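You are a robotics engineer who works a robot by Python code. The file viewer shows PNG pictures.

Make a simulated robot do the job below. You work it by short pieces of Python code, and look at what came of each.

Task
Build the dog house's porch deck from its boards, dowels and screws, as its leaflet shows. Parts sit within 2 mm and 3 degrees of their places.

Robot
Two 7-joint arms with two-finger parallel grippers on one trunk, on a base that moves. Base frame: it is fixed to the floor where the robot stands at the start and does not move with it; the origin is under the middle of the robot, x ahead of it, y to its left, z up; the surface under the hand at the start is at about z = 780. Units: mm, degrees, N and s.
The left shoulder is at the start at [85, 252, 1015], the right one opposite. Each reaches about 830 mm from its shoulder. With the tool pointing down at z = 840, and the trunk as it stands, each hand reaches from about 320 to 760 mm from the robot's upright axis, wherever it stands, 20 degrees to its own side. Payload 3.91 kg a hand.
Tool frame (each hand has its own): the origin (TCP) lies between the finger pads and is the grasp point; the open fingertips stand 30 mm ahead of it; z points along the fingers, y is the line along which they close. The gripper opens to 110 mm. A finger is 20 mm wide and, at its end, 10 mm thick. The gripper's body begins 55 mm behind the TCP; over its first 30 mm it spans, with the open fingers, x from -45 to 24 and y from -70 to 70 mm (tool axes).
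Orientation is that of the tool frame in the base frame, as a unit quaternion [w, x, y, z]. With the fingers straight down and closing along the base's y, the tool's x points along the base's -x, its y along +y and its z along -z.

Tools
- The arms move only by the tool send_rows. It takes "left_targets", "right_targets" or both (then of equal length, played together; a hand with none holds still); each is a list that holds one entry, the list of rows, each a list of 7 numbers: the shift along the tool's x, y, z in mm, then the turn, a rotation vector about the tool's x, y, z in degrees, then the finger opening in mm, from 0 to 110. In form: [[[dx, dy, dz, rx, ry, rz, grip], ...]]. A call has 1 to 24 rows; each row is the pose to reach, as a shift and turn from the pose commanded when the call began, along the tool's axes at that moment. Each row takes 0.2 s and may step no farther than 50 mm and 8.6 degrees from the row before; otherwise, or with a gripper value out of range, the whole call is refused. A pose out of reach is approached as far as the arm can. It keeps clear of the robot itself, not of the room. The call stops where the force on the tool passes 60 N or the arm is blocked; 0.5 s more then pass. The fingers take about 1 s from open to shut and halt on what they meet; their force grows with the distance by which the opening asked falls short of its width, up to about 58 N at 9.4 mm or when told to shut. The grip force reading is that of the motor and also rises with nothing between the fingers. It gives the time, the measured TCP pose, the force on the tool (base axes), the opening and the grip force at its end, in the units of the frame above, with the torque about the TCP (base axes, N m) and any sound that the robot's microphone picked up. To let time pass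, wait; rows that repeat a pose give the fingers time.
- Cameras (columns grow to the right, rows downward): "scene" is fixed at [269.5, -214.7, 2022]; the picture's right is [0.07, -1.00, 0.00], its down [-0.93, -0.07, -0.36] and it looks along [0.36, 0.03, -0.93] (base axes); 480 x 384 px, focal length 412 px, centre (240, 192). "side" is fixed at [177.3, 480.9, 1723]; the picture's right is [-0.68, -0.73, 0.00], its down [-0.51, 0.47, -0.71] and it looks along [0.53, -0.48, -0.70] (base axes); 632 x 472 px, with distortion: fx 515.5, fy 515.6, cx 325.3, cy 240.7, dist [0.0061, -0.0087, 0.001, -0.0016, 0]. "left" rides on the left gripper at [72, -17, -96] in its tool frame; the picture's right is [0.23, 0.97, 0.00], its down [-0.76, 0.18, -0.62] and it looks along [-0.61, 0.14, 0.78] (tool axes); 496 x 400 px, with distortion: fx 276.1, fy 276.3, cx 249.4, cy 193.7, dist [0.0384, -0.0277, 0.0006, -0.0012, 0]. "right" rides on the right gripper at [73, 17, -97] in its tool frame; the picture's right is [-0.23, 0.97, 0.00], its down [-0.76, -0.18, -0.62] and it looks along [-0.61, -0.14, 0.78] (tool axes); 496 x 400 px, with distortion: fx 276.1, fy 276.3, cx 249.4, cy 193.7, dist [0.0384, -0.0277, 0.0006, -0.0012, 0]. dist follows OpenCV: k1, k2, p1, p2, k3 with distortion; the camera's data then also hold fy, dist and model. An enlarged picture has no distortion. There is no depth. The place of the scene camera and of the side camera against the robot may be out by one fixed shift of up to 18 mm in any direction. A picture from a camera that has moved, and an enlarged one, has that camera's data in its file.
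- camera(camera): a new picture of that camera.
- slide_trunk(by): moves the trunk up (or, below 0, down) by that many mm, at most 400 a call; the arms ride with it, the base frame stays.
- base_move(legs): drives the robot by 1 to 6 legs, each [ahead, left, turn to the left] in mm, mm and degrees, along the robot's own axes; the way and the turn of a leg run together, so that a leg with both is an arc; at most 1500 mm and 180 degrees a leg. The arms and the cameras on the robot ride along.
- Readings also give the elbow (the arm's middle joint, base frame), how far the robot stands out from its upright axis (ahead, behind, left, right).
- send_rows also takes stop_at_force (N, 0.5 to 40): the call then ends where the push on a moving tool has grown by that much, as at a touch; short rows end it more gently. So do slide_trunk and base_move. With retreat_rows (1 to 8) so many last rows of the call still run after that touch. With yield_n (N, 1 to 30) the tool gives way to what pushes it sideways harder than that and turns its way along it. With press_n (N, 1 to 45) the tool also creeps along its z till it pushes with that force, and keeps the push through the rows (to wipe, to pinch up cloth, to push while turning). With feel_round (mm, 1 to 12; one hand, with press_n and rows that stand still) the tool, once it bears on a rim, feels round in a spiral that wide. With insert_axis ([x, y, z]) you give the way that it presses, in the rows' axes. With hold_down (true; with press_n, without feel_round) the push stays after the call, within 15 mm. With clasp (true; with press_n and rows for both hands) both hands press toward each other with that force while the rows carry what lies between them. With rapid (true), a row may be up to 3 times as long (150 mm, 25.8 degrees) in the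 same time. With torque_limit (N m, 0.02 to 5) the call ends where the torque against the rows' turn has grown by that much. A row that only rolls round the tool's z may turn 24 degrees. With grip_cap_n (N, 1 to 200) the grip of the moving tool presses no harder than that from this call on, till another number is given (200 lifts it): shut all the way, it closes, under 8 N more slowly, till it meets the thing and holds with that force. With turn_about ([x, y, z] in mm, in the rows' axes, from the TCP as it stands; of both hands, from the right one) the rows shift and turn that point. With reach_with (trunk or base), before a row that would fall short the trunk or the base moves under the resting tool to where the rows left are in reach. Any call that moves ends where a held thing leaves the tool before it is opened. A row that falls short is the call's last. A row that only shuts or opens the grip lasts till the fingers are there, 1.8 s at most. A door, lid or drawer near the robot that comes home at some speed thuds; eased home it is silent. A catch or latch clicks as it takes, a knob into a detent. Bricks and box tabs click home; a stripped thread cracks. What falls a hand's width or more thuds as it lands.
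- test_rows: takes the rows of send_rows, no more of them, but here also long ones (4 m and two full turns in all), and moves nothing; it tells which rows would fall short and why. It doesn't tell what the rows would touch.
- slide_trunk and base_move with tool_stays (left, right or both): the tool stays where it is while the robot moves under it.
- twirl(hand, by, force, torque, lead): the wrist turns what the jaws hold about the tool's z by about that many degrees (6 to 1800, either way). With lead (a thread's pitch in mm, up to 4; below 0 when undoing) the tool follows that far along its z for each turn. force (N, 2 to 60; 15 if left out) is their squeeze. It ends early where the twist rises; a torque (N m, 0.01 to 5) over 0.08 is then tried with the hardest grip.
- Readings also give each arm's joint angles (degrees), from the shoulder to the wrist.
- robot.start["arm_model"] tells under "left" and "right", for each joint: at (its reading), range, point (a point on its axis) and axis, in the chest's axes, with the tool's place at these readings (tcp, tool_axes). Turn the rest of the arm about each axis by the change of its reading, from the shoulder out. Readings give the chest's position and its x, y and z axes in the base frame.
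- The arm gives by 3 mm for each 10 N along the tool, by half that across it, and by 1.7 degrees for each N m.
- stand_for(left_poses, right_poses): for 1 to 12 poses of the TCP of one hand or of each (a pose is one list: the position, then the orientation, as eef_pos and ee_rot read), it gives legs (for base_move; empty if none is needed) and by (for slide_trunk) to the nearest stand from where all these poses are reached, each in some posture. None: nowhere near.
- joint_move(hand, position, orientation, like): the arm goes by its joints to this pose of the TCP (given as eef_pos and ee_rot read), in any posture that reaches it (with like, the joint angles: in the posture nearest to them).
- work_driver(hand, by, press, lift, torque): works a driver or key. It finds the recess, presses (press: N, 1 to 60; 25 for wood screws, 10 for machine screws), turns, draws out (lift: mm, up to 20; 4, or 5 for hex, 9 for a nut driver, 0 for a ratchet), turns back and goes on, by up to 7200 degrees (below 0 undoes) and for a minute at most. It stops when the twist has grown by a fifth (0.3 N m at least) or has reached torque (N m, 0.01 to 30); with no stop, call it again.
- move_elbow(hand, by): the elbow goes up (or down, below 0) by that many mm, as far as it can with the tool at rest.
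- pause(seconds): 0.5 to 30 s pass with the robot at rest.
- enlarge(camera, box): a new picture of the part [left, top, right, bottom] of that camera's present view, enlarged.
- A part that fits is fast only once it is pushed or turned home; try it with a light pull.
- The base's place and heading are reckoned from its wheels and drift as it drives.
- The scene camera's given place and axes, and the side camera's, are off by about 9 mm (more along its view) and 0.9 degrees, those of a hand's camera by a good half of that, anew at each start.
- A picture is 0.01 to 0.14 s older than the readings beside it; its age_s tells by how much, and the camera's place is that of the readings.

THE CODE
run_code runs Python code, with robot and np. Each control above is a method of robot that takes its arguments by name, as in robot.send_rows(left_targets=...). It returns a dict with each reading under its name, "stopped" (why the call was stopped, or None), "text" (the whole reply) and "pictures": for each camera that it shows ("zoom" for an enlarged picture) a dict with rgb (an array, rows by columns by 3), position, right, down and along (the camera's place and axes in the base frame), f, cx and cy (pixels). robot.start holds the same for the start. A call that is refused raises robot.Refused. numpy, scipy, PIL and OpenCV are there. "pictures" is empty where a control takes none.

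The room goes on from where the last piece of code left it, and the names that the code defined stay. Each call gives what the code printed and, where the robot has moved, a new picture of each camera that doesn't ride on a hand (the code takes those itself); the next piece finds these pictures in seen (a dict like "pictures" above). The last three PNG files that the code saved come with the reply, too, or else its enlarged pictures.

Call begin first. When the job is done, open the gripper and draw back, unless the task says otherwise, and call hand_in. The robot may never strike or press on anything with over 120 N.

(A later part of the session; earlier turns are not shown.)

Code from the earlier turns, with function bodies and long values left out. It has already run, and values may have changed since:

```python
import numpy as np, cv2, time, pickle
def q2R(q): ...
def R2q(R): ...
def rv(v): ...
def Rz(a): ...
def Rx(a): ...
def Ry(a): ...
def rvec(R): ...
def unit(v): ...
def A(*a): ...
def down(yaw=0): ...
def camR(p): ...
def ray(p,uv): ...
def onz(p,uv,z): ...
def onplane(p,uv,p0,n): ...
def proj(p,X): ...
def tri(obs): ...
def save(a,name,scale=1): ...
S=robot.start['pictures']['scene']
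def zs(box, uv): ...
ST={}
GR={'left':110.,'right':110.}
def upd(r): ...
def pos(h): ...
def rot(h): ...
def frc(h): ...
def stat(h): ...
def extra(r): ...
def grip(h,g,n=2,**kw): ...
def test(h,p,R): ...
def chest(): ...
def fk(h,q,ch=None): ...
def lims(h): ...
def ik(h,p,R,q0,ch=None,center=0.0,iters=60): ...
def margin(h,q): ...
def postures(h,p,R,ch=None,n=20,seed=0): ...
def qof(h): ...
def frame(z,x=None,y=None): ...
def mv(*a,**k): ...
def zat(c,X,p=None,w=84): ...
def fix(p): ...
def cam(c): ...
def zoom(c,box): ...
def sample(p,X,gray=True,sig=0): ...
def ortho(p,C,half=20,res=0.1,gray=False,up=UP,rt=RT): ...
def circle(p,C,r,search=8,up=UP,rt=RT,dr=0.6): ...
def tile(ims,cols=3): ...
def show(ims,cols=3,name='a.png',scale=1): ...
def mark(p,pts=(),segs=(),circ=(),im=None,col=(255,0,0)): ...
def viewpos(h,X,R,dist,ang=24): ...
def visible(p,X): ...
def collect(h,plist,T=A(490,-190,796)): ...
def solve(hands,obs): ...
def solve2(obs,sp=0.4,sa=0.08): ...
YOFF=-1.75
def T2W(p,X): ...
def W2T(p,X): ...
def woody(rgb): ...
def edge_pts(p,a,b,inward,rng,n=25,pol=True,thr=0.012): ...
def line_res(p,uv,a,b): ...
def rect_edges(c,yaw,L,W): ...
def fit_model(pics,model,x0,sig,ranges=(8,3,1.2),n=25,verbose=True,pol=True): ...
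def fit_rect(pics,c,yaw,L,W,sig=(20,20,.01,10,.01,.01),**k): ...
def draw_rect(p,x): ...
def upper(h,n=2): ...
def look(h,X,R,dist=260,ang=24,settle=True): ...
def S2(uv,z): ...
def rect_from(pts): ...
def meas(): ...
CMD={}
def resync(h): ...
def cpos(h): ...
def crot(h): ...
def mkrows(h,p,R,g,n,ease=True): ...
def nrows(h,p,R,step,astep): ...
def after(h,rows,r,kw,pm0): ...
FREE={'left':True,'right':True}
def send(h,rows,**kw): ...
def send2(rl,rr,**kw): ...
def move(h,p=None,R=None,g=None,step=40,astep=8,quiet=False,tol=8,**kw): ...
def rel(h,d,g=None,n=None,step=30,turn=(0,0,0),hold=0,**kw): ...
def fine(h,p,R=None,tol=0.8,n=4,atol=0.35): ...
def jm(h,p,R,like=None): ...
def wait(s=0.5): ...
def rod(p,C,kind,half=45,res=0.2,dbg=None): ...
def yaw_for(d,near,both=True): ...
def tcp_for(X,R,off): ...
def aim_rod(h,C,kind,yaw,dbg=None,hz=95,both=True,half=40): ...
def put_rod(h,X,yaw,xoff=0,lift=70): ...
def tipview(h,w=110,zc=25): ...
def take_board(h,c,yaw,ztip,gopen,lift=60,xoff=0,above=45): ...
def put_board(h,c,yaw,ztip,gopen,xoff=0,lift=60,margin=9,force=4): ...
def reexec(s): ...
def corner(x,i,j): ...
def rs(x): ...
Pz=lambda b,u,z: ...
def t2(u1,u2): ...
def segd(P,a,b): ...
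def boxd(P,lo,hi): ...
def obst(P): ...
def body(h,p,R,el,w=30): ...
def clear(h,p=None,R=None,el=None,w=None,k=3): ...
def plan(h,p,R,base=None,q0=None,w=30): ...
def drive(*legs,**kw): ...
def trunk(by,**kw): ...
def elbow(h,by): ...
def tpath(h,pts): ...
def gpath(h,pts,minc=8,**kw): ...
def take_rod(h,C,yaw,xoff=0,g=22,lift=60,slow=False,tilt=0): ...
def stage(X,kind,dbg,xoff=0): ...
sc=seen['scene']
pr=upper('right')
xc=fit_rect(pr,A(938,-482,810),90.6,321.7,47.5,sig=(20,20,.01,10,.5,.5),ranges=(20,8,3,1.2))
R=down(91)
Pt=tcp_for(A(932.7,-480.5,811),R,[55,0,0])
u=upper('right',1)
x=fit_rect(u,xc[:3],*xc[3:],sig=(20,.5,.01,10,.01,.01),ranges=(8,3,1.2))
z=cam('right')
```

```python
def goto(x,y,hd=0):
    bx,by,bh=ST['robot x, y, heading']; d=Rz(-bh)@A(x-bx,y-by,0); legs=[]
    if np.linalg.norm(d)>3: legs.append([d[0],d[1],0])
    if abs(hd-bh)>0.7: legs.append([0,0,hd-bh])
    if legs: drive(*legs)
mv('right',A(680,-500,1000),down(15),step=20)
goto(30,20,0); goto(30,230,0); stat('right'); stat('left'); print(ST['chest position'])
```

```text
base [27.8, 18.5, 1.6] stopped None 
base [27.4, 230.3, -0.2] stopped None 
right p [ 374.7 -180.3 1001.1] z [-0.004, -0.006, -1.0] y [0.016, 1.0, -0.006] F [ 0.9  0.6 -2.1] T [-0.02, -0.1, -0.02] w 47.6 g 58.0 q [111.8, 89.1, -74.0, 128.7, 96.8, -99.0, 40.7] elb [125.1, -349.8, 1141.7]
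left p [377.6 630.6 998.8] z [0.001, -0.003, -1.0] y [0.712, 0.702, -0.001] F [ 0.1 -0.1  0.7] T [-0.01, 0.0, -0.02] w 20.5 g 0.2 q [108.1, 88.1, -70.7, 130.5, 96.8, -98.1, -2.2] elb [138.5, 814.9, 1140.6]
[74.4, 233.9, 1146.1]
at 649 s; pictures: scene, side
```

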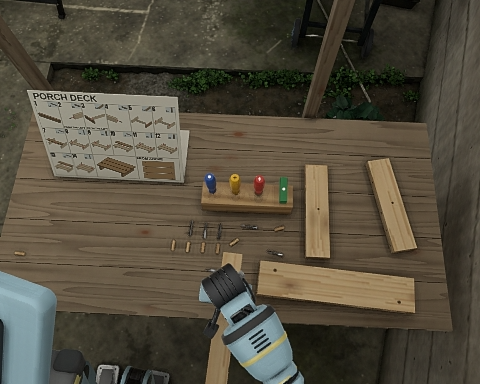

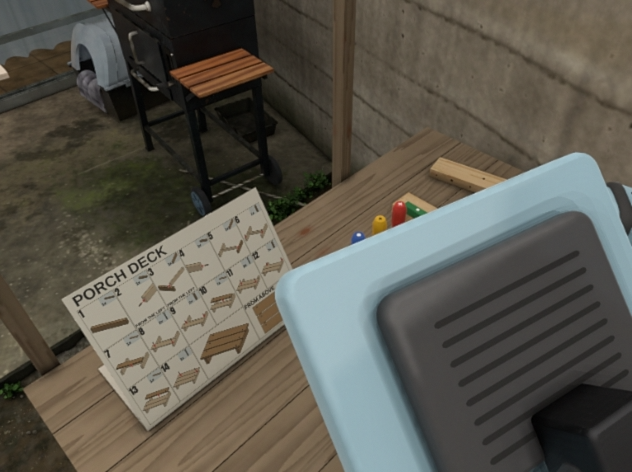

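```python
for ang in(90,70,55):
    for P0 in(A(570,210,900),A(570,230,950)):
        Rr=Rx(ang)@down(0); Rl=Rx(ang-90)@down(0); c=P0+Rr@A(85,YOFF,19); Pl=tcp_for(c,Rl,[0,0,10])
        print(ang,P0,tpath('right',[(A(520,100,950),down(0)),(P0,Rr)]),'|',tpath('left',[(Pl-Rl[:,2]*70,Rl),(Pl,Rl)]))
        print('   ',plan('right',P0,Rr)[:3],plan('left',Pl,Rl)[:3])
```

```text
90 [570. 210. 900.] ok | ok
    (array([ 57.,  12., -24.,  78., 108., -70.,  12.]), np.float64(0.0), array([279., -77., 867.])) (array([116.,  13., -95.,  97.,  88., -85.,  84.]), np.float64(0.0), array([ 425.,  532., 1128.]))
90 [570. 230. 950.] ok | ok
    (array([ 60.,  12., -27.,  83., 107., -66.,  20.]), np.float64(0.0), array([294., -78., 879.])) (array([122.,  17., -94., 100.,  94., -87.,  83.]), np.float64(0.0), array([ 420.,  552., 1164.]))
70 [570. 210. 900.] ok | ok
    (array([ 68.,  23., -42.,  85., 101., -63.,  28.]), np.float64(0.0), array([ 313., -132.,  915.])) (array([103.,  24., -84., 105.,  82., -74.,  79.]), np.float64(0.0), array([ 401.,  594., 1065.]))
70 [570. 230. 950.] ok | ok
    (array([ 73.,  23., -44.,  89., 101., -61.,  36.]), np.float64(0.0), array([ 333., -130.,  936.])) (array([109.,  28., -82., 108.,  88., -76.,  79.]), np.float64(0.0), array([ 401.,  613., 1100.]))
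55 [570. 210. 900.] ok | ok
    (array([ 80.,  28., -56.,  88.,  96., -61.,  41.]), np.float64(0.0), array([ 345., -152.,  966.])) (array([ 92.,  30., -75., 108.,  80., -65.,  72.]), np.float64(0.0), array([ 372.,  626., 1016.]))
55 [570. 230. 950.] ok | ok
    (array([ 85.,  26., -57.,  90.,  96., -63.,  48.]), np.float64(0.0), array([ 363., -144.,  990.])) (array([ 98.,  34., -73., 111.,  87., -67.,  73.]), np.float64(0.0), array([ 374.,  644., 1049.]))
at 649 s; pictures: scene, side
```

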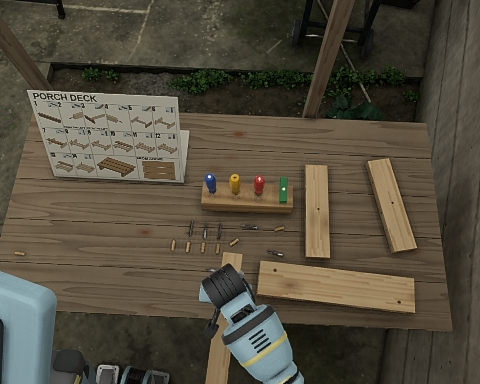

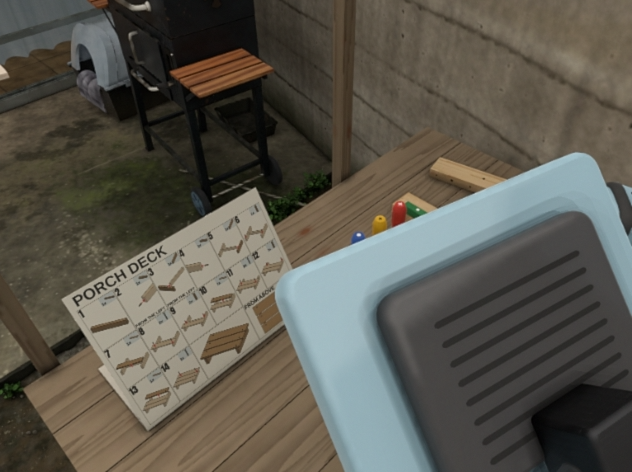

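```python
ANG=60; P0=A(570,220,945); Rr=Rx(ANG)@down(0); Rl=Rx(ANG-90)@down(0)
gpath('right',[(A(520,60,970),down(0)),(P0,Rr)],astep=6); fine('right',P0,Rr); stat('right')
c=pos('right')+rot('right')@A(85,YOFF,19); Pl=tcp_for(c,Rl,[0,0,10])
gpath('left',[(A(480,450,1030),down(0)),(Pl-Rl[:,2]*75,Rl)],g=56); wait(); stat('left')
a=cam('left'); u=upper('left',1)[0]
def boxsegs(c,R,d):
    S_=[]; 
    for ax in range(3):
        o=[k for k in range(3) if k!=ax]
        for s1 in(-1,1):
            for s2 in(-1,1):
                v=np.zeros(3); v[o[0]]=s1*d[o[0]]/2; v[o[1]]=s2*d[o[1]]/2; e=np.zeros(3); e[ax]=d[ax]/2
                S_.append((c+R@(v-e),c+R@(v+e)))
    return S_
cb=pos('right')+rot('right')@A(55,YOFF,19)
show([mark(a,segs=boxsegs(cb,rot('right'),(321,48,31))),mark(u,segs=boxsegs(cb,rot('right'),(321,48,31)))],scale=1.5)
```

```text
at [570.7 219.7 945.4] elb [356.9, -158.9, 995.7] [(136, 'blue', 'wrist'), (170, 'leaflet', 'hand'), (180, 'rack', 'wrist')]
right p [570.5 220.8 944.8] z [-0.005, 0.865, -0.502] y [-0.001, 0.502, 0.865] F [-0.1 -0.3 -1.1] T [-0.02, -0.12, 0.01] w 47.6 g 58.1 q [85.6, 29.2, -60.8, 89.4, 104.5, -56.5, 40.8] elb [357.2, -162.0, 993.5]
at [ 486.4  280.2 1008.5] elb [378.9, 655.1, 1096.1] [(289, 'leaflet', 'hand'), (379, 'blue', 'hand'), (385, 'rack', 'hand')]
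left p [ 486.7  280.6 1008.2] z [-0.001, -0.502, -0.865] y [-0.002, 0.865, -0.502] F [0.  0.2 0.1] T [0.04, -0.02, -0.02] w 56.0 g 0.1 q [107.0, 35.8, -71.8, 111.7, 95.1, -75.3, 74.7] elb [376.4, 654.8, 1096.0]
at 661 s; pictures: scene, side, a.png
```

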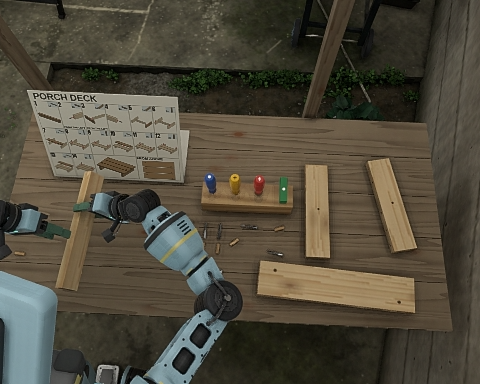

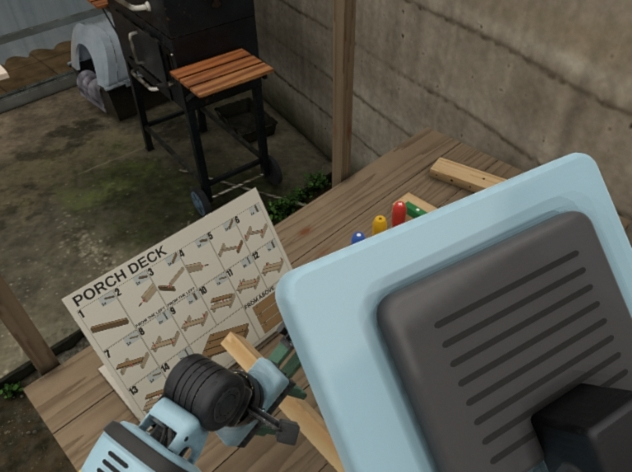

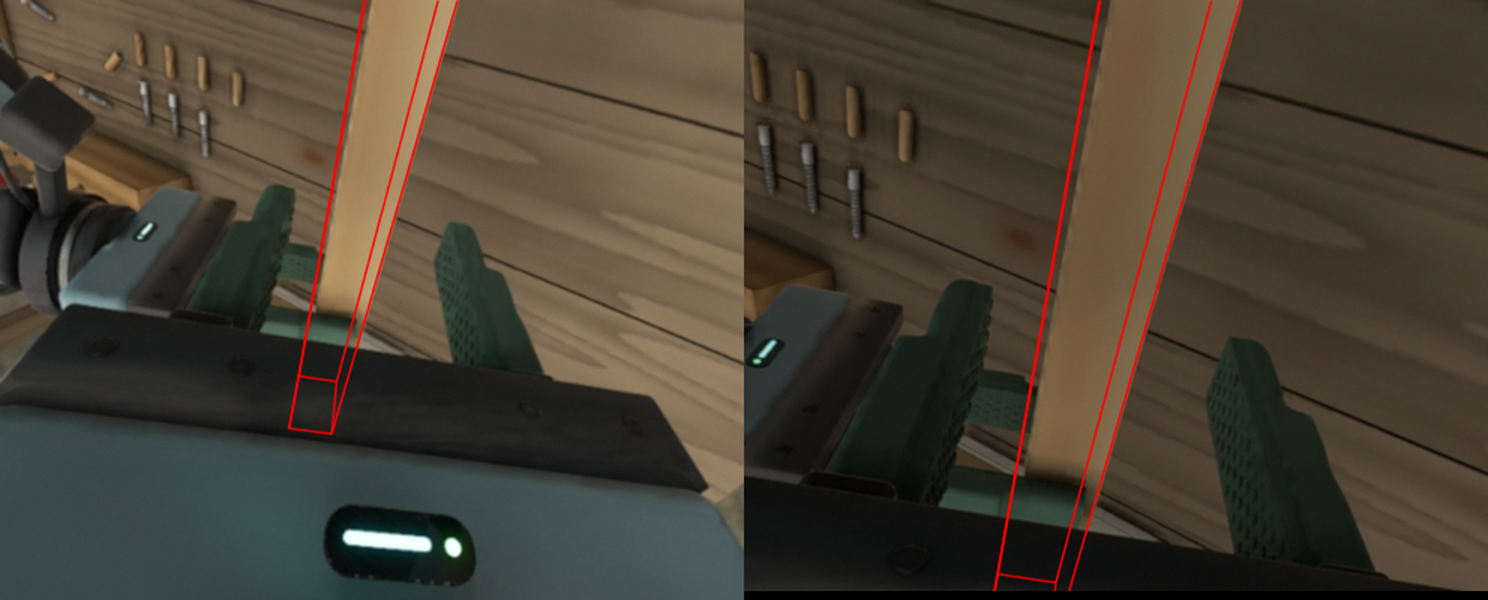

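```python
Pl=Pl+Rl[:,1]*0.8
r=move('left',Pl,Rl,step=6,stop_at_force=5); assert not r['bad']
fine('left',Pl,Rl)
grip('left',0,3); stat('left'); stat('right')
assert 24<ST['left_width']<33
grip('right',72,2); stat('left')
rel('right',-Rr[:,2]*70,step=15)
mv('right',A(520,20,1000),Rx(30)@down(0))
mv('left',A(500,300,960),down(0),astep=5); stat('left')
mv('left',A(540,300,900),down(-90),astep=6); stat('left')
```

```text
left p [485.5 243.2 940.8] z [-0.005, -0.504, -0.864] y [0.005, 0.864, -0.504] F [0.6 0.  0.1] T [0.0, 0.02, 0.0] w 27.6 g 58.3 q [100.9, 30.4, -76.3, 109.0, 86.3, -70.3, 75.2] elb [388.0, 626.8, 1059.7]
right p [572.  220.4 943.7] z [-0.004, 0.865, -0.502] y [0.0, 0.502, 0.865] F [-0.1  0.8 -1.8] T [0.0, -0.1, -0.04] w 47.6 g 57.8 q [85.7, 29.4, -60.7, 89.8, 104.4, -56.4, 41.1] elb [357.6, -162.9, 993.2]
left p [485.4 242.7 939.6] z [-0.007, -0.5, -0.866] y [0.002, 0.866, -0.5] F [ 0.8 -0.5 -0.4] T [-0.04, 0.06, -0.03] w 27.6 g 57.9 q [100.8, 30.4, -76.3, 108.9, 86.3, -70.3, 75.2] elb [388.0, 626.8, 1059.7]
left p [498.  299.8 961.3] z [-0.004, -0.002, -1.0] y [0.004, 1.0, -0.002] F [ 0.5 -0.1 -2.1] T [0.01, 0.07, -0.02] w 27.6 g 58.1 q [113.7, 24.5, -84.2, 102.8, 88.6, -94.9, 78.2] elb [410.2, 594.0, 1122.1]
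left p [540.5 301.4 899.1] z [0.0, -0.003, -1.0] y [1.0, 0.004, -0.0] F [-0.2  0.6 -2.3] T [0.06, -0.03, -0.04] w 27.6 g 57.5 q [110.6, 22.2, -89.8, 92.6, 84.3, -88.0, -18.9] elb [410.2, 580.8, 1106.5]
at 678 s; pictures: scene, side
```

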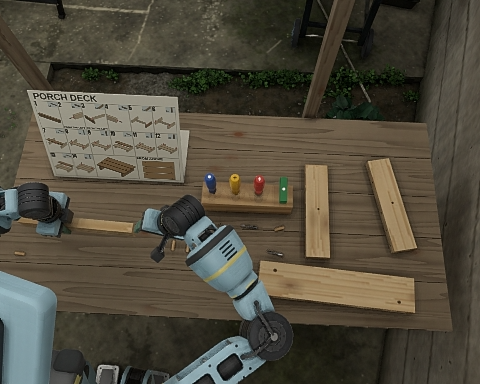

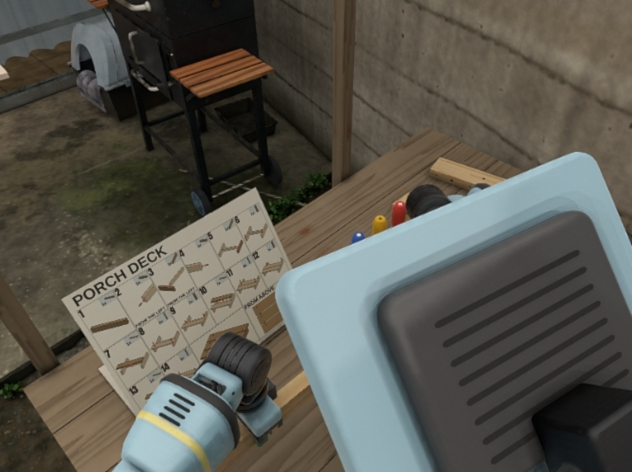

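```python
put_board('left',A(540,240,0),-90,784.5,56,xoff=-30,lift=80)
R=Rx(-25)@down(-90); look('left',A(540,400,805),R,210,ang=20); stat('left')
zl=zat('left',A(540,400,805),None,110); al=cam('left')
mv('left',A(520,480,980),down(-90))
R=Rx(25)@down(90); look('right',A(540,80,805),R,210,ang=20); stat('right')
zr=zat('right',A(540,80,805),None,110); ar=cam('right')
bs=boxsegs(A(540,240,804.5),np.eye(3),(29,321,49))
show([mark(p,segs=bs) for p in(al,zl,ar,zr)],2,scale=1.4)
```

```text
set down True [541.5 270.9 814.5] [-0.5  0.1 -0.9]
left p [540.1 441.7 893.7] z [-0.004, -0.42, -0.908] y [1.0, -0.005, -0.002] F [ 0.2 -0.2  0.2] T [0.0, 0.02, 0.0] w 55.4 g 0.2 q [99.8, 52.5, -79.1, 101.1, 96.9, -71.2, -45.1] elb [312.7, 730.2, 1075.7]
right p [537.1  38.9 897.2] z [-0.003, 0.425, -0.905] y [-1.0, -0.002, 0.002] F [ 0.5 -0.7  0.4] T [0.02, -0.01, -0.01] w 71.5 g 0.1 q [90.5, 48.1, -65.9, 101.2, 90.6, -78.3, -42.6] elb [311.7, -251.2, 1040.2]
at 695 s; pictures: scene, side, a.png
```

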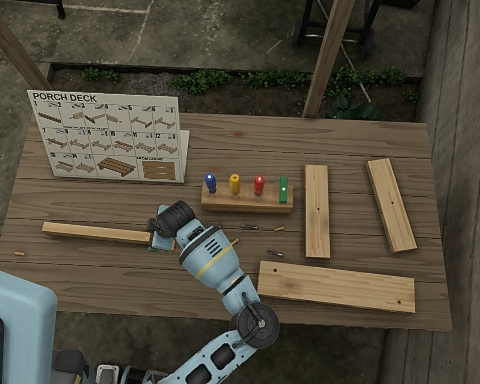

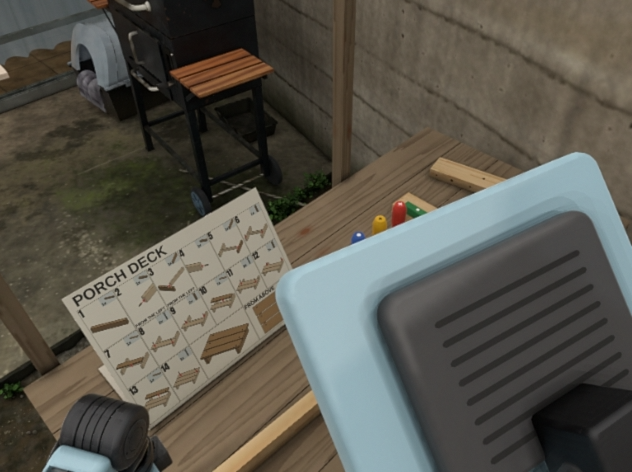

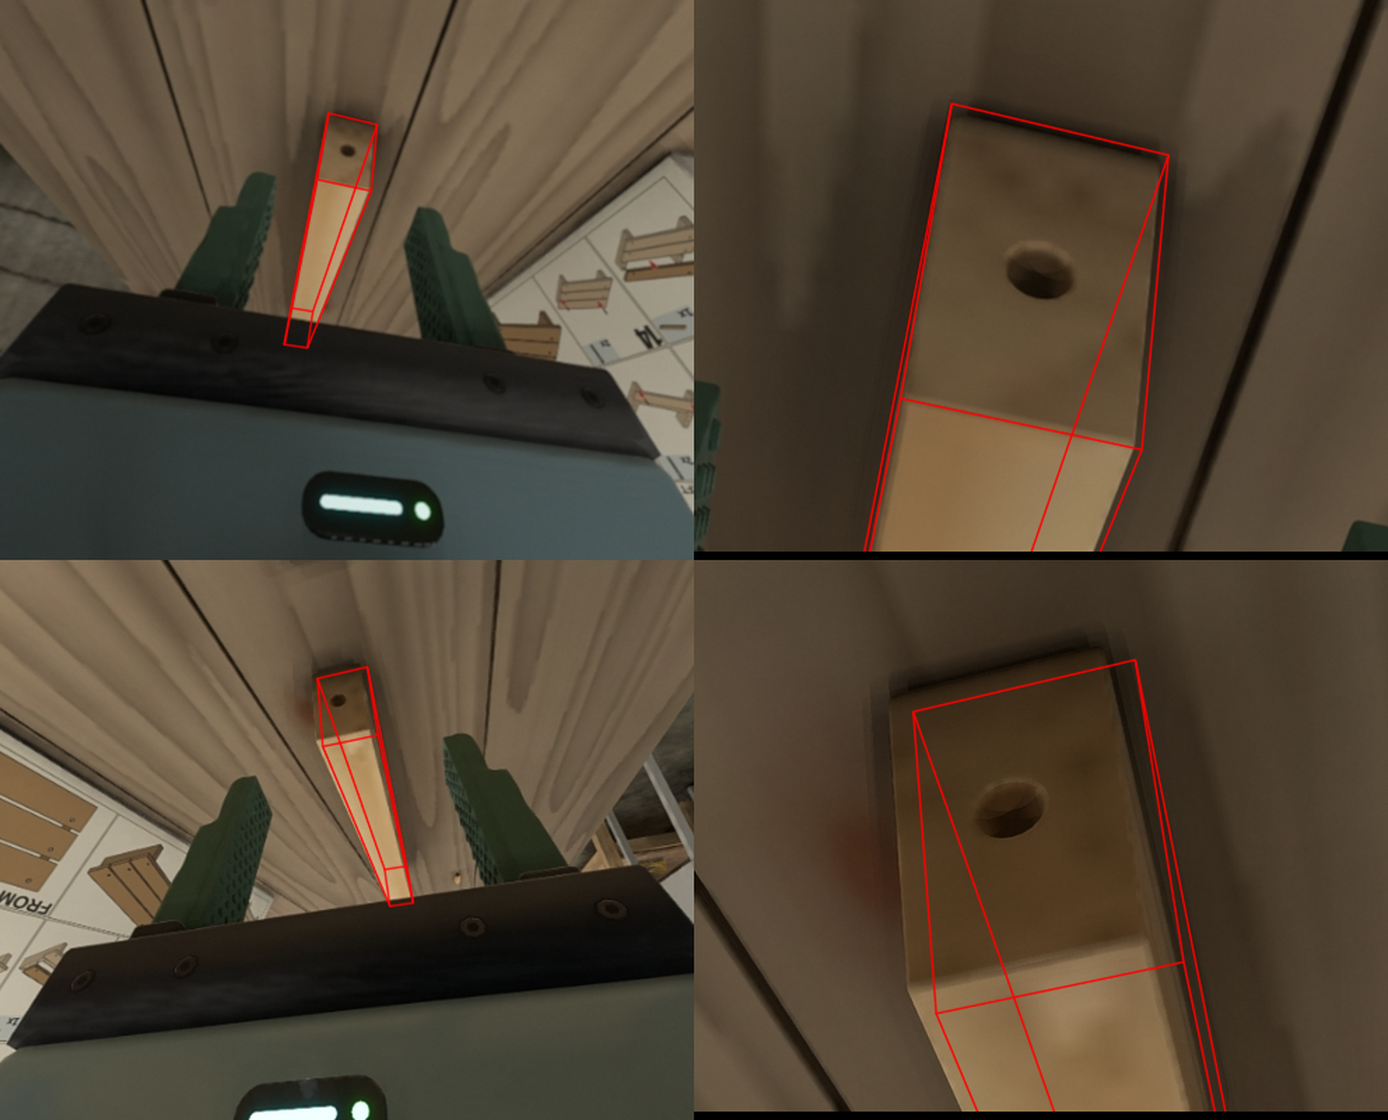

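```python
for p in(al,ar):
    x=fit_rect([p],A(541,239,829),90,321,28,sig=(20,20,.01,10,3,3),ranges=(5,2,1))
xl=fit_rect([al,zl],A(541,239,829),90,321,28,sig=(20,20,.01,10,.01,3),ranges=(5,2,1))
xr=fit_rect([ar,zr],A(541,239,829),90,321,28,sig=(20,20,.01,10,.01,3),ranges=(5,2,1))
hl=circle(zl,A(540,400,804.5),4.1,5,up=A(0,0,1),rt=A(1,0,0)); print(hl)
hr=circle(zr,A(543,77,804.5),4.1,6,up=A(0,0,1),rt=A(1,0,0)); print(hr)
o1=ortho(zl,A(540,400,804.5),30,0.1,up=A(0,0,1),rt=A(-1,0,0)); o2=ortho(zr,A(543,77,804.5),30,0.1,up=A(0,0,1),rt=A(1,0,0))
show([o1*1.6,o2*1.6])
```

```text
fit [539.94 240.83 829.    90.26 320.98  28.65] n [18, 18, 25, 0] med 0.1
fit [541.82 225.49 829.    90.42 303.22  27.99] n [25, 25, 25, 25] med 0.07
fit [539.94 240.54 829.    90.26 321.    28.64] n [17, 18, 50, 0] med 0.16
fit [541.76 234.6  829.    90.42 321.    27.99] n [24, 25, 0, 50] med 0.13
(array([539.69, 400.  , 804.98]), np.float64(3.9803086475565648), 0.08535316184982625, np.float64(0.7361111111111112))
(array([543.11,  77.  , 802.89]), np.float64(4.31300792626067), 0.062333975810954706, np.float64(0.7916666666666666))
at 695 s; pictures: a.png
```

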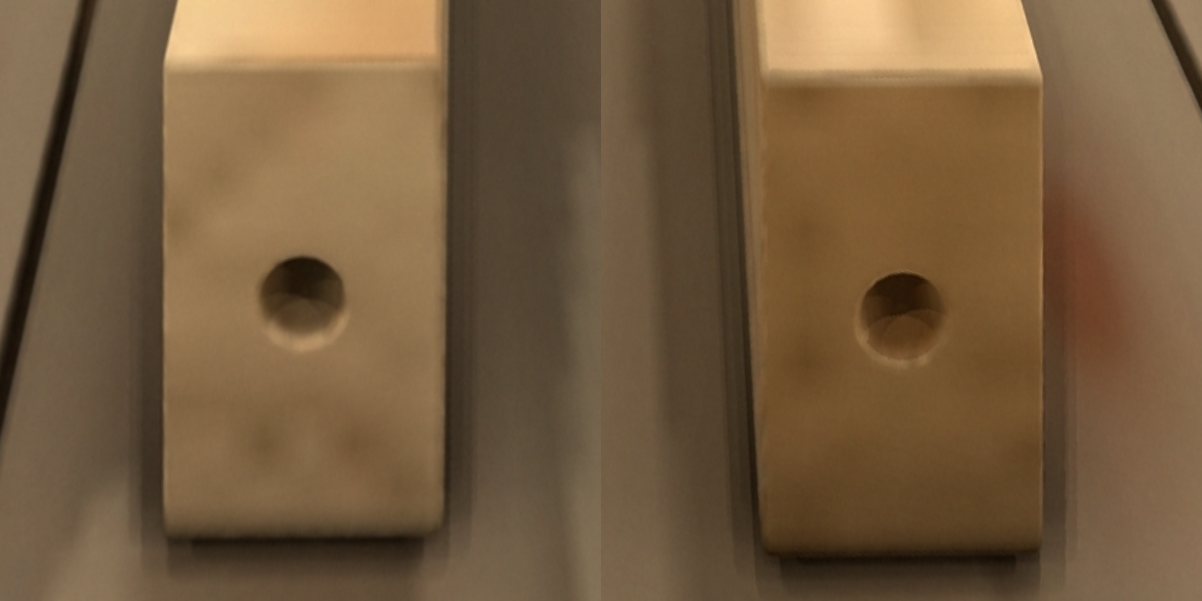

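```python
mv('right',A(541,120,920),down(90.3),g=50)
take_board('right',A(542.2,170,828),90.35,785,50,lift=0)
FREE['right']=False
r=rel('right',A(0,0,-2.0),n=2,hold=2); stat('right')
dbg=[]
C,d,yaw=aim_rod('left',A(469,461.7,784),'d',-90,dbg,hz=100); print(C,d,yaw)
take_rod('left',C,yaw,xoff=-12.5,lift=60)
tv=tipview('left'); dbg.append(tv)
show(dbg,scale=1.5)
```

```text
gripped w 27.8 F [-1.  -0.6  0.8] [543.  170.7 815.5]
right p [543.4 170.8 815.5] z [0.001, -0.001, -1.0] y [-1.0, -0.01, -0.001] F [-0.4 -0.6  3.7] T [-0.07, -0.01, 0.04] w 27.8 g 58.2 q [95.0, 18.5, -82.5, 86.1, 69.4, -89.0, -24.5] elb [394.2, -97.1, 1019.8]
[459.05 467.62 784.  ] [-0.02  1.    0.  ] -88.95209366253273
took left touch z 809.6 w 6.0 6.0 g 57.6 F [-1.   0.1  0.1]
at 716 s; pictures: scene, side, a.png
```

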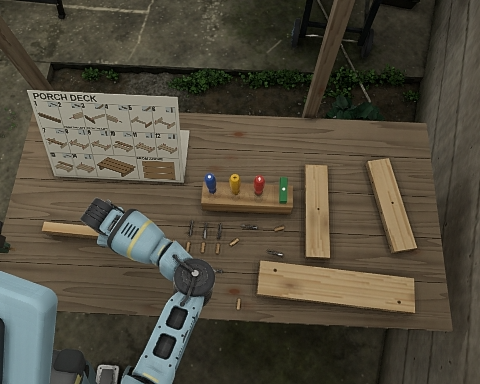

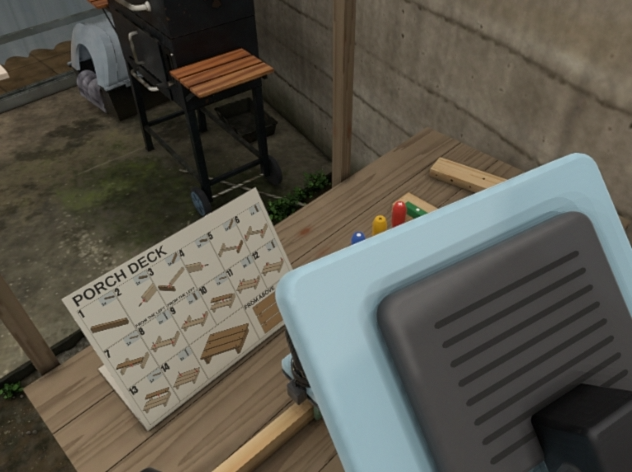

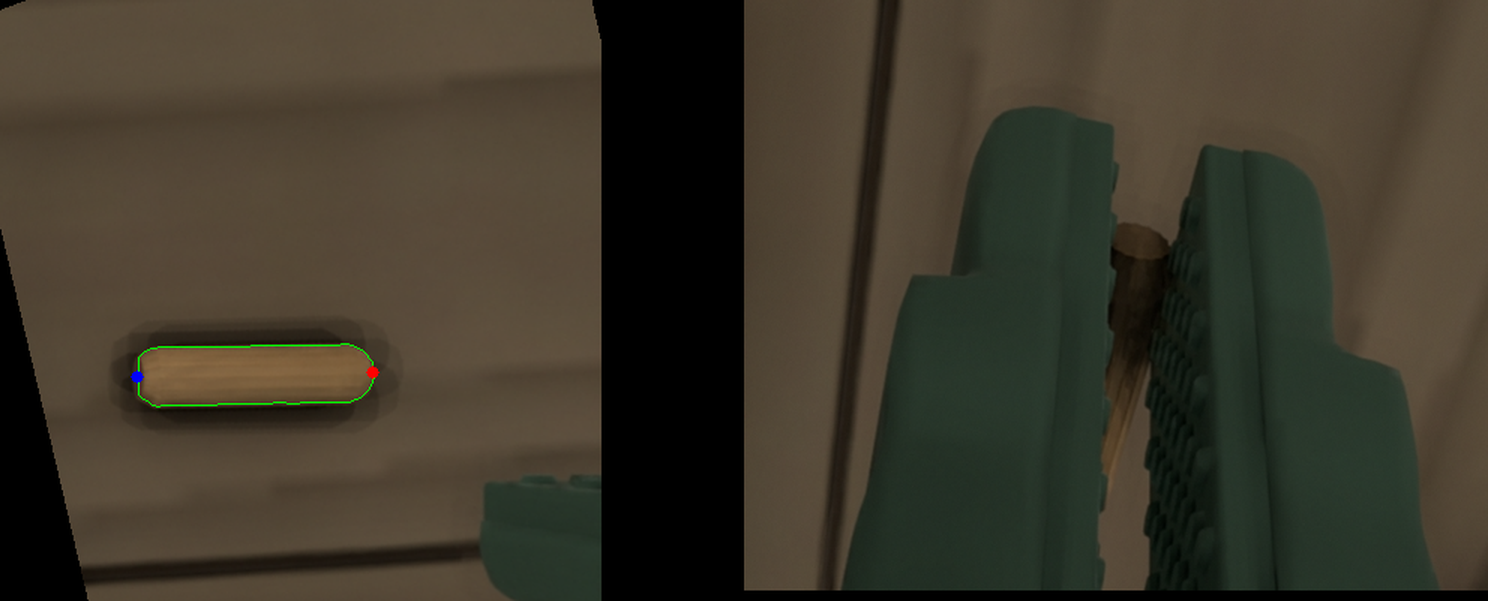

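```python
E=W2T(tv,onplane(tv,A(396,242)/1.5,T2W(tv,[0,0,26]),tv['tR'][:,2])); print('rear end',E)
R=down(-89.65); TIP=A(E[0]-30,YOFF,26)
H=A(539.7,399.5,804)
mv('left',H-R@TIP+A(38,8,40),R); mv('left',H-R@TIP+A(38,8,0),R,step=15); wait()
z=zat('left',H,None,100); o=circle(z,H,4.1,5,up=A(0,0,1),rt=A(1,0,0)); print(o)
tp=fit_rect([zat('left',H+A(0,-20,24),None,160)],A(541,237.5,828),90.35,324,28,sig=(20,20,.01,.01,.01,3),ranges=(4,2,1))
im1=mark(z,circ=[(o[0],o[1],A(0,0,1),A(1,0,0))])
H2=A(o[0][0],399.5,804)
Pt=H2-R@TIP+A(0,5,0); mv('left',Pt,R,step=10); print(fine('left',Pt,R,tol=0.6)); stat('left')
zs_=zat('scene',H2-A(-10,6,0),S,80)
show([im1,tipview('left',110,35),zs_],scale=1.3)
```

```text
rear end [ 4.94 -0.74 26.  ]
(array([539.6 , 399.5 , 805.39]), np.float64(3.93761116263915), 0.08101814892237859, np.float64(0.6944444444444444))
fit [541.37 236.19 828.    90.35 324.    28.  ] n [0, 0, 25, 0] med 0.04
[-1.4   0.17  0.9 ]
left p [542.6 429.4 829.1] z [-0.007, -0.001, -1.0] y [1.0, 0.006, -0.007] F [-0.9 -0.2 -0.4] T [0.02, -0.02, 0.02] w 6.1 g 58.4 q [102.2, 39.8, -89.6, 97.3, 77.9, -82.7, -31.1] elb [361.7, 675.0, 1067.2]
at 722 s; pictures: scene, side, a.png
```

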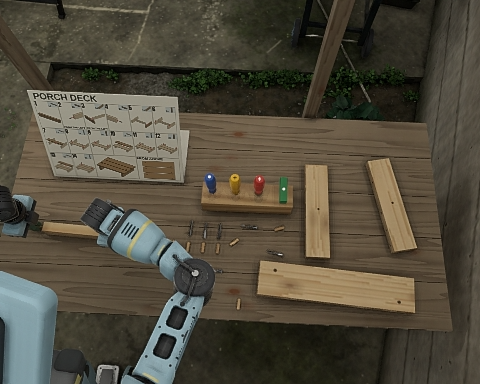

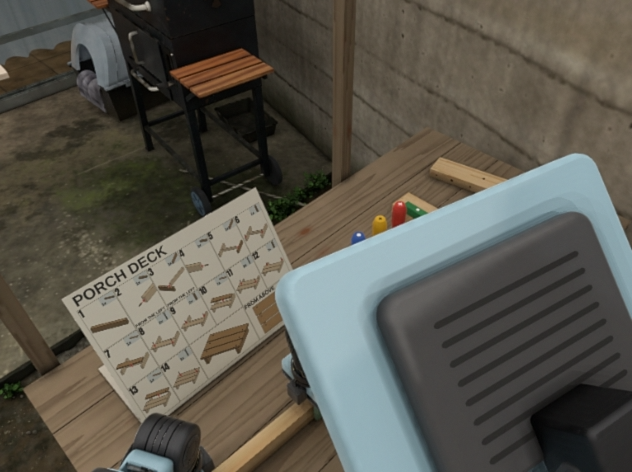

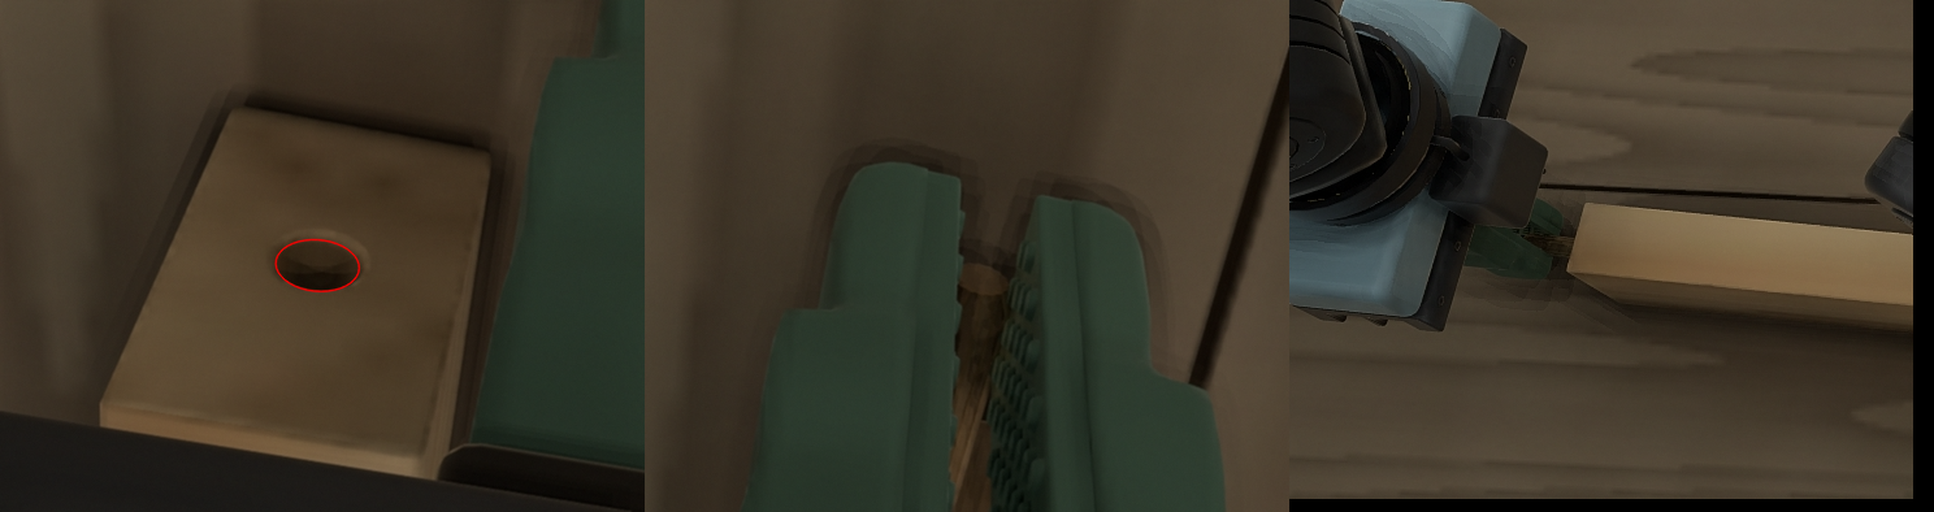

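```python
def fine(h,p,R=None,tol=0.8,n=4,atol=0.5,axis=None):
    R=crot(h) if R is None else R
    for i in range(n):
        e=np.array(p)-pos(h); w=rvec(R@rot(h).T)
        if axis is not None: e=e-np.array(axis)*np.dot(e,axis)
        if np.linalg.norm(e)<tol and np.linalg.norm(w)<atol: break
        rel(h,0.55*e,turn=0.4*w*(np.linalg.norm(w)>atol*0.7),n=1,hold=1)
    return np.array(p)-pos(h)
TIP=A(-25,-1.3,26); FREE['left']=False
Pt=H2-R@TIP+A(0,3,0); mv('left',Pt,R,step=2)
print(fine('left',Pt,R,tol=0.6,n=8,axis=A(0,1,0)))
for i in range(3):
    r=rel('left',A(0,-3,0),n=4,stop_at_force=4); print(pos('left')+rot('left')@TIP-H2,frc('left'),frc('right'),pos('right'),r['stopped'] is not None)
    if r['stopped']: break
wait(); stat('left')
```

```text
[ 0.35 -0.29  0.4 ]
[-0.34  0.15  1.44] [0.3 2.  1.7] [-0.4 -1.3  0.9] [543.  169.9 815.2] True
left p [540.5 424.7 831.4] z [-0.004, -0.001, -1.0] y [1.0, 0.007, -0.004] F [0.7 1.8 0.9] T [0.01, 0.0, 0.03] w 6.1 g 57.5 q [102.2, 39.4, -89.5, 97.6, 77.8, -82.9, -30.3] elb [363.0, 670.7, 1067.2]
at 724 s; pictures: scene, side
```

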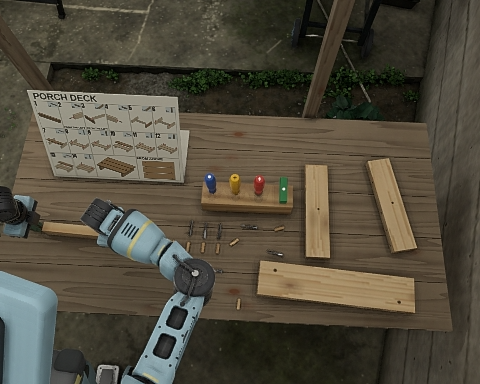

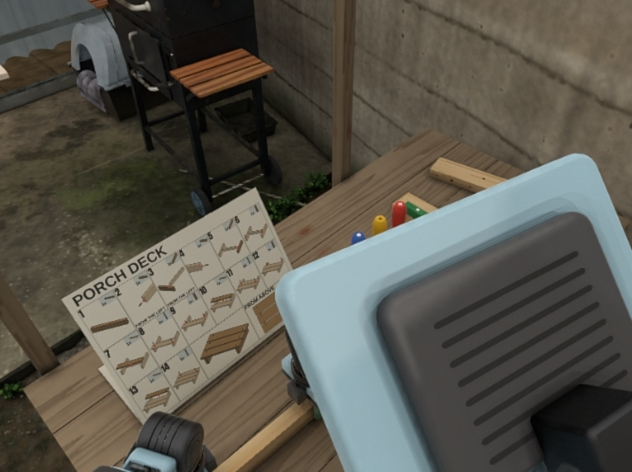

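```python
def feel(h,axis,press=15,rad=3,n=5,**kw):
    p0=pos(h); ax=[float(x) for x in crot(h).T@unit(axis)]
    r=send(h,[[0,0,0,0,0,0,GR[h]]]*n,press_n=press,feel_round=rad,insert_axis=ax,**kw)
    print('feel moved',pos(h)-p0,'F',frc(h),'|',r['stopped'],'|',extra(r)); return r
pR=pos('right')
r=feel('left',A(0,-1,0),15,3)
print(pos('left')+rot('left')@TIP-H2,pos('right')-pR); stat('left'); stat('right')
show([tipview('left',110,35),zat('scene',H2-A(-10,6,0),S,80)],scale=1.3)
```

```text
feel moved [  1.9 -11.7   0. ] F [-0.2  1.5 -0.5] | stopped in row 5 (left hand): it sank and bears again, or is held from two sides; the commanded pose is now the measured one | left joints allow a turn about the tool's z of: [140.0, -210.0] / the left tool went since the first touch: [0.7, -9.4, 0.4] / stopped in row 5 (left hand): it sank and bears again, or is held from two sides; the commanded pose is now the measured one
[ 1.24 -9.   -0.78] [ 0.8 -4.3  1.6]
left p [542.4 413.  831.4] z [-0.007, 0.092, -0.996] y [1.0, -0.003, -0.007] F [-0.2  1.5 -0.5] T [0.06, 0.01, 0.02] w 6.1 g 58.1 q [103.3, 35.1, -91.1, 96.1, 75.8, -87.2, -27.8] elb [373.9, 650.9, 1067.7]
right p [543.8 165.6 816.8] z [-0.001, -0.001, -1.0] y [-1.0, -0.008, 0.001] F [-0.4 -1.3 -0.2] T [0.0, -0.03, -0.02] w 27.8 g 58.1 q [96.2, 19.3, -83.5, 86.7, 70.6, -88.5, -24.3] elb [395.1, -100.2, 1025.0]
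at 730 s; pictures: scene, side, a.png
```

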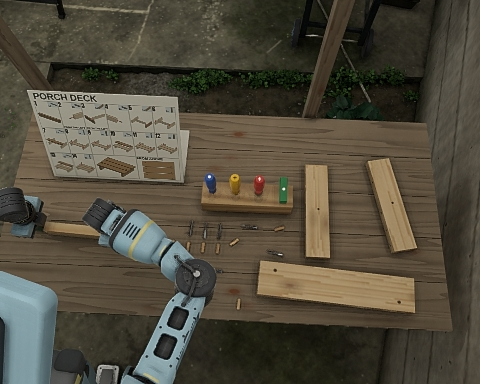

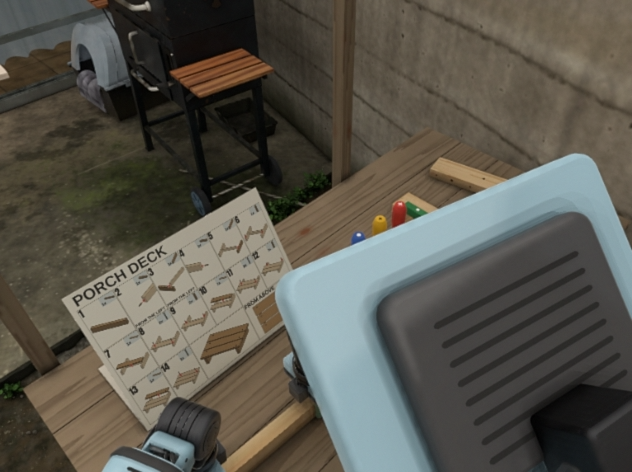

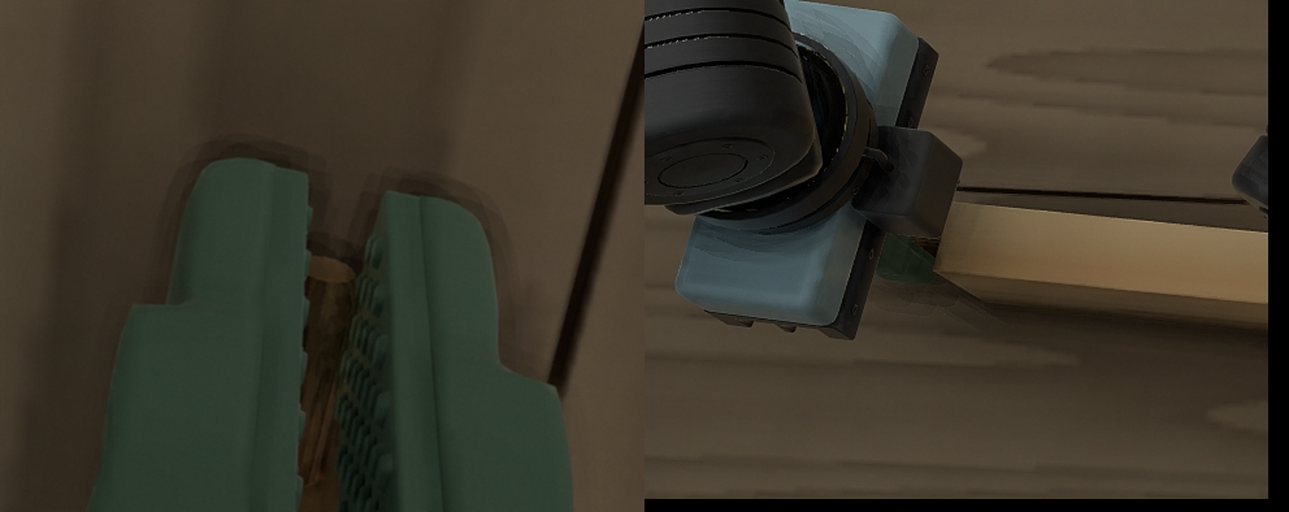

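```python
def reorient(h,R,about,n=6):
    p0,R0=CMD[h]; c=p0+R0@np.array(about,float); w=rvec(R0.T@R); rows=[]
    for i in range(1,n+1):
        Ri=R0@rv(w*i/n); pi=c-Ri@np.array(about,float); rows.append([float(x) for x in list(R0.T@(pi-p0))+list(w*i/n)+[GR[h]]])
    return send(h,rows)
reorient('left',down(-89.65),A(-2.5,-1.3,26)); stat('left')
def gap(): return (pos('left')+rot('left')@TIP)[1]-(pos('right')[1]-170.5+399.5)
for i in range(8):
    r=rel('left',A(0,-2,0),n=2,hold=2); print(round(gap(),1),pos('left'),frc('left'),ST['left_wrist_torque'],frc('right'),np.round(rot('left')[:,2],3).tolist(),extra(r)[60:])
    if abs(frc('left')[1])>25 or gap()<-13.5: break
show([tipview('left',110,35),zat('scene',H2-A(-10,6,0),S,80)],scale=1.3)
```

```text
left p [542.4 415.5 831.1] z [-0.001, -0.004, -1.0] y [1.0, 0.003, -0.001] F [ 0.5 -1.4 -0.5] T [0.08, 0.01, 0.0] w 6.1 g 57.5 q [101.7, 38.3, -88.9, 97.3, 77.2, -83.1, -29.8] elb [366.6, 666.2, 1062.1]
-5.4 [541.9 414.  830.6] [-0.2  3.4 -0.1] [0.04, 0.0, 0.04] [-0.3 -3.   0.8] [0.0, -0.003, -1.0] .0]
-4.1 [542.1 413.4 831.7] [-0.5  7.3  0.7] [0.07, 0.01, 0.02] [-0.3 -5.5  0.6] [0.0, 0.0, -1.0] .0]
-4.2 [541.9 412.9 831.7] [-0.1  8.2  1.2] [0.11, -0.02, 0.03] [ 0.8 -6.1  1. ] [0.003, 0.0, -1.0] .0]
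-4.8 [542.9 410.9 831.3] [ 0.5 12.1  1.9] [0.17, 0.0, -0.03] [  0.2 -10.    0.6] [-0.0, 0.006, -1.0] .0]
-4.1 [542.  411.  830.6] [-0.5 13.1  0.9] [0.3, -0.03, 0.01] [ -0.6 -10.7   1.2] [-0.0, 0.008, -1.0] .0]
-4.2 [542.8 410.1 830.8] [ 0.2 14.7 -0.6] [0.32, -0.01, -0.01] [ -0.6 -12.2   1.6] [-0.001, 0.01, -1.0] .0]
-5.5 [542.  408.1 831.1] [-0.1 16.5 -0.2] [0.35, 0.0, -0.03] [ -0.8 -13.5   1.6] [-0.001, 0.016, -1.0] .0]
-7.1 [542.2 406.8 831.6] [ 0.  17.7  2.3] [0.38, 0.04, -0.02] [  0.4 -16.2   1.6] [-0.0, 0.017, -1.0] .0]
at 738 s; pictures: scene, side, a.png
```

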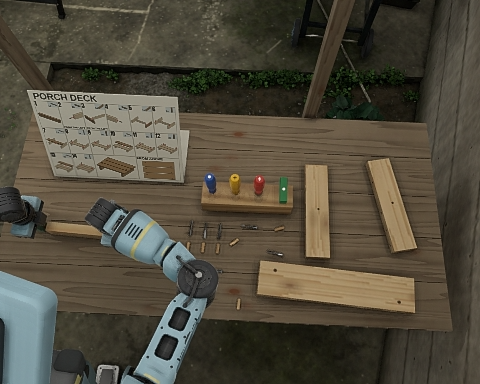

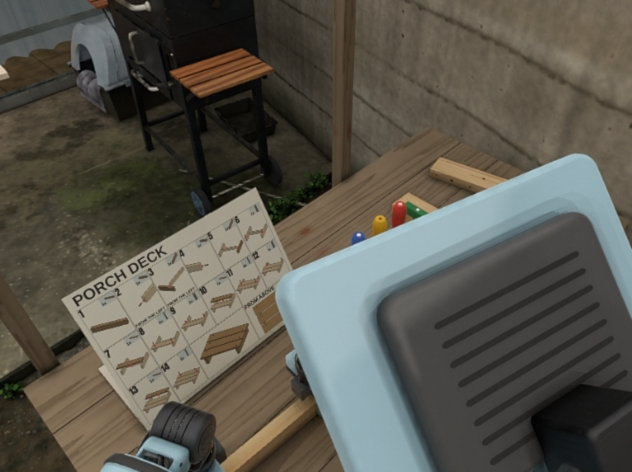

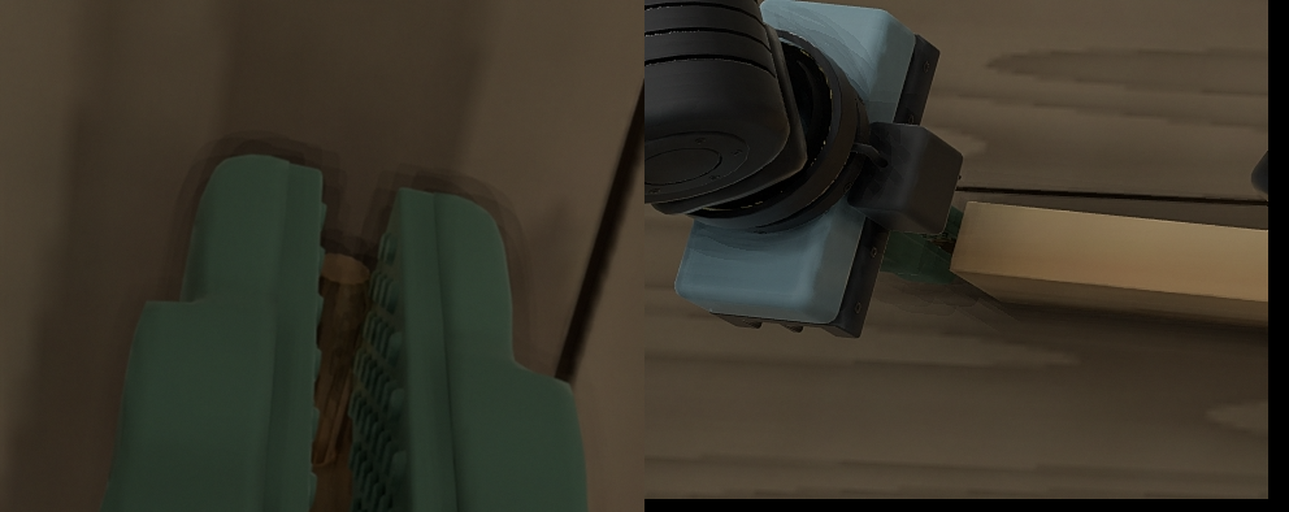

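```python
for i in range(12):
    r=rel('left',A(0,-2,0),n=2,hold=2); print(round(gap(),1),pos('left'),frc('left'),ST['left_wrist_torque'],frc('right'),np.round(rot('left')[:,2],3).tolist(),extra(r)[60:])
    if abs(frc('left')[1])>36 or gap()<-13.8: break
show([tipview('left',110,35),zat('scene',H2-A(-10,6,0),S,80)],scale=1.3)
```

```text
-7.5 [542.3 406.3 831.7] [-1.3 18.7  3.2] [0.42, 0.0, -0.01] [ -0.6 -17.2   1.1] [-0.003, 0.017, -1.0] .0]
-7.7 [544.  405.  831.2] [-0.2 20.2  2.7] [0.47, 0.04, 0.01] [  0.3 -18.8   2. ] [-0.002, 0.021, -1.0] .0]
-9.4 [542.8 401.9 829.7] [ 0.7 23.3  2.3] [0.53, 0.02, -0.01] [ -0.1 -19.8   2.7] [-0.002, 0.024, -1.0] .0]
-8.1 [543.4 402.8 830. ] [ 0.6 24.1  3. ] [0.6, -0.03, 0.02] [ -0.5 -21.5   2.1] [-0.0, 0.028, -1.0] .0]
-10.7 [543.7 400.  831.7] [ 0.  25.1  3. ] [0.65, 0.01, -0.02] [ -1.2 -23.3   3.2] [-0.003, 0.028, -1.0] .0]
-8.8 [544.2 401.6 830.5] [-0.5 26.4  2.9] [0.66, -0.01, -0.02] [ -0.6 -23.3   2.1] [-0.002, 0.03, -1.0] .0]
-12.3 [544.1 397.3 831.2] [-0.7 28.4  3.5] [0.71, 0.01, -0.03] [ -0.2 -24.7   2.5] [-0.003, 0.034, -0.999] .0]
-14.3 [542.8 395.3 830.8] [ 0.8 27.9  3. ] [0.78, -0.01, -0.06] [ -0.6 -25.3   2. ] [0.001, 0.033, -0.999] .0]
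at 746 s; pictures: scene, side, a.png
```

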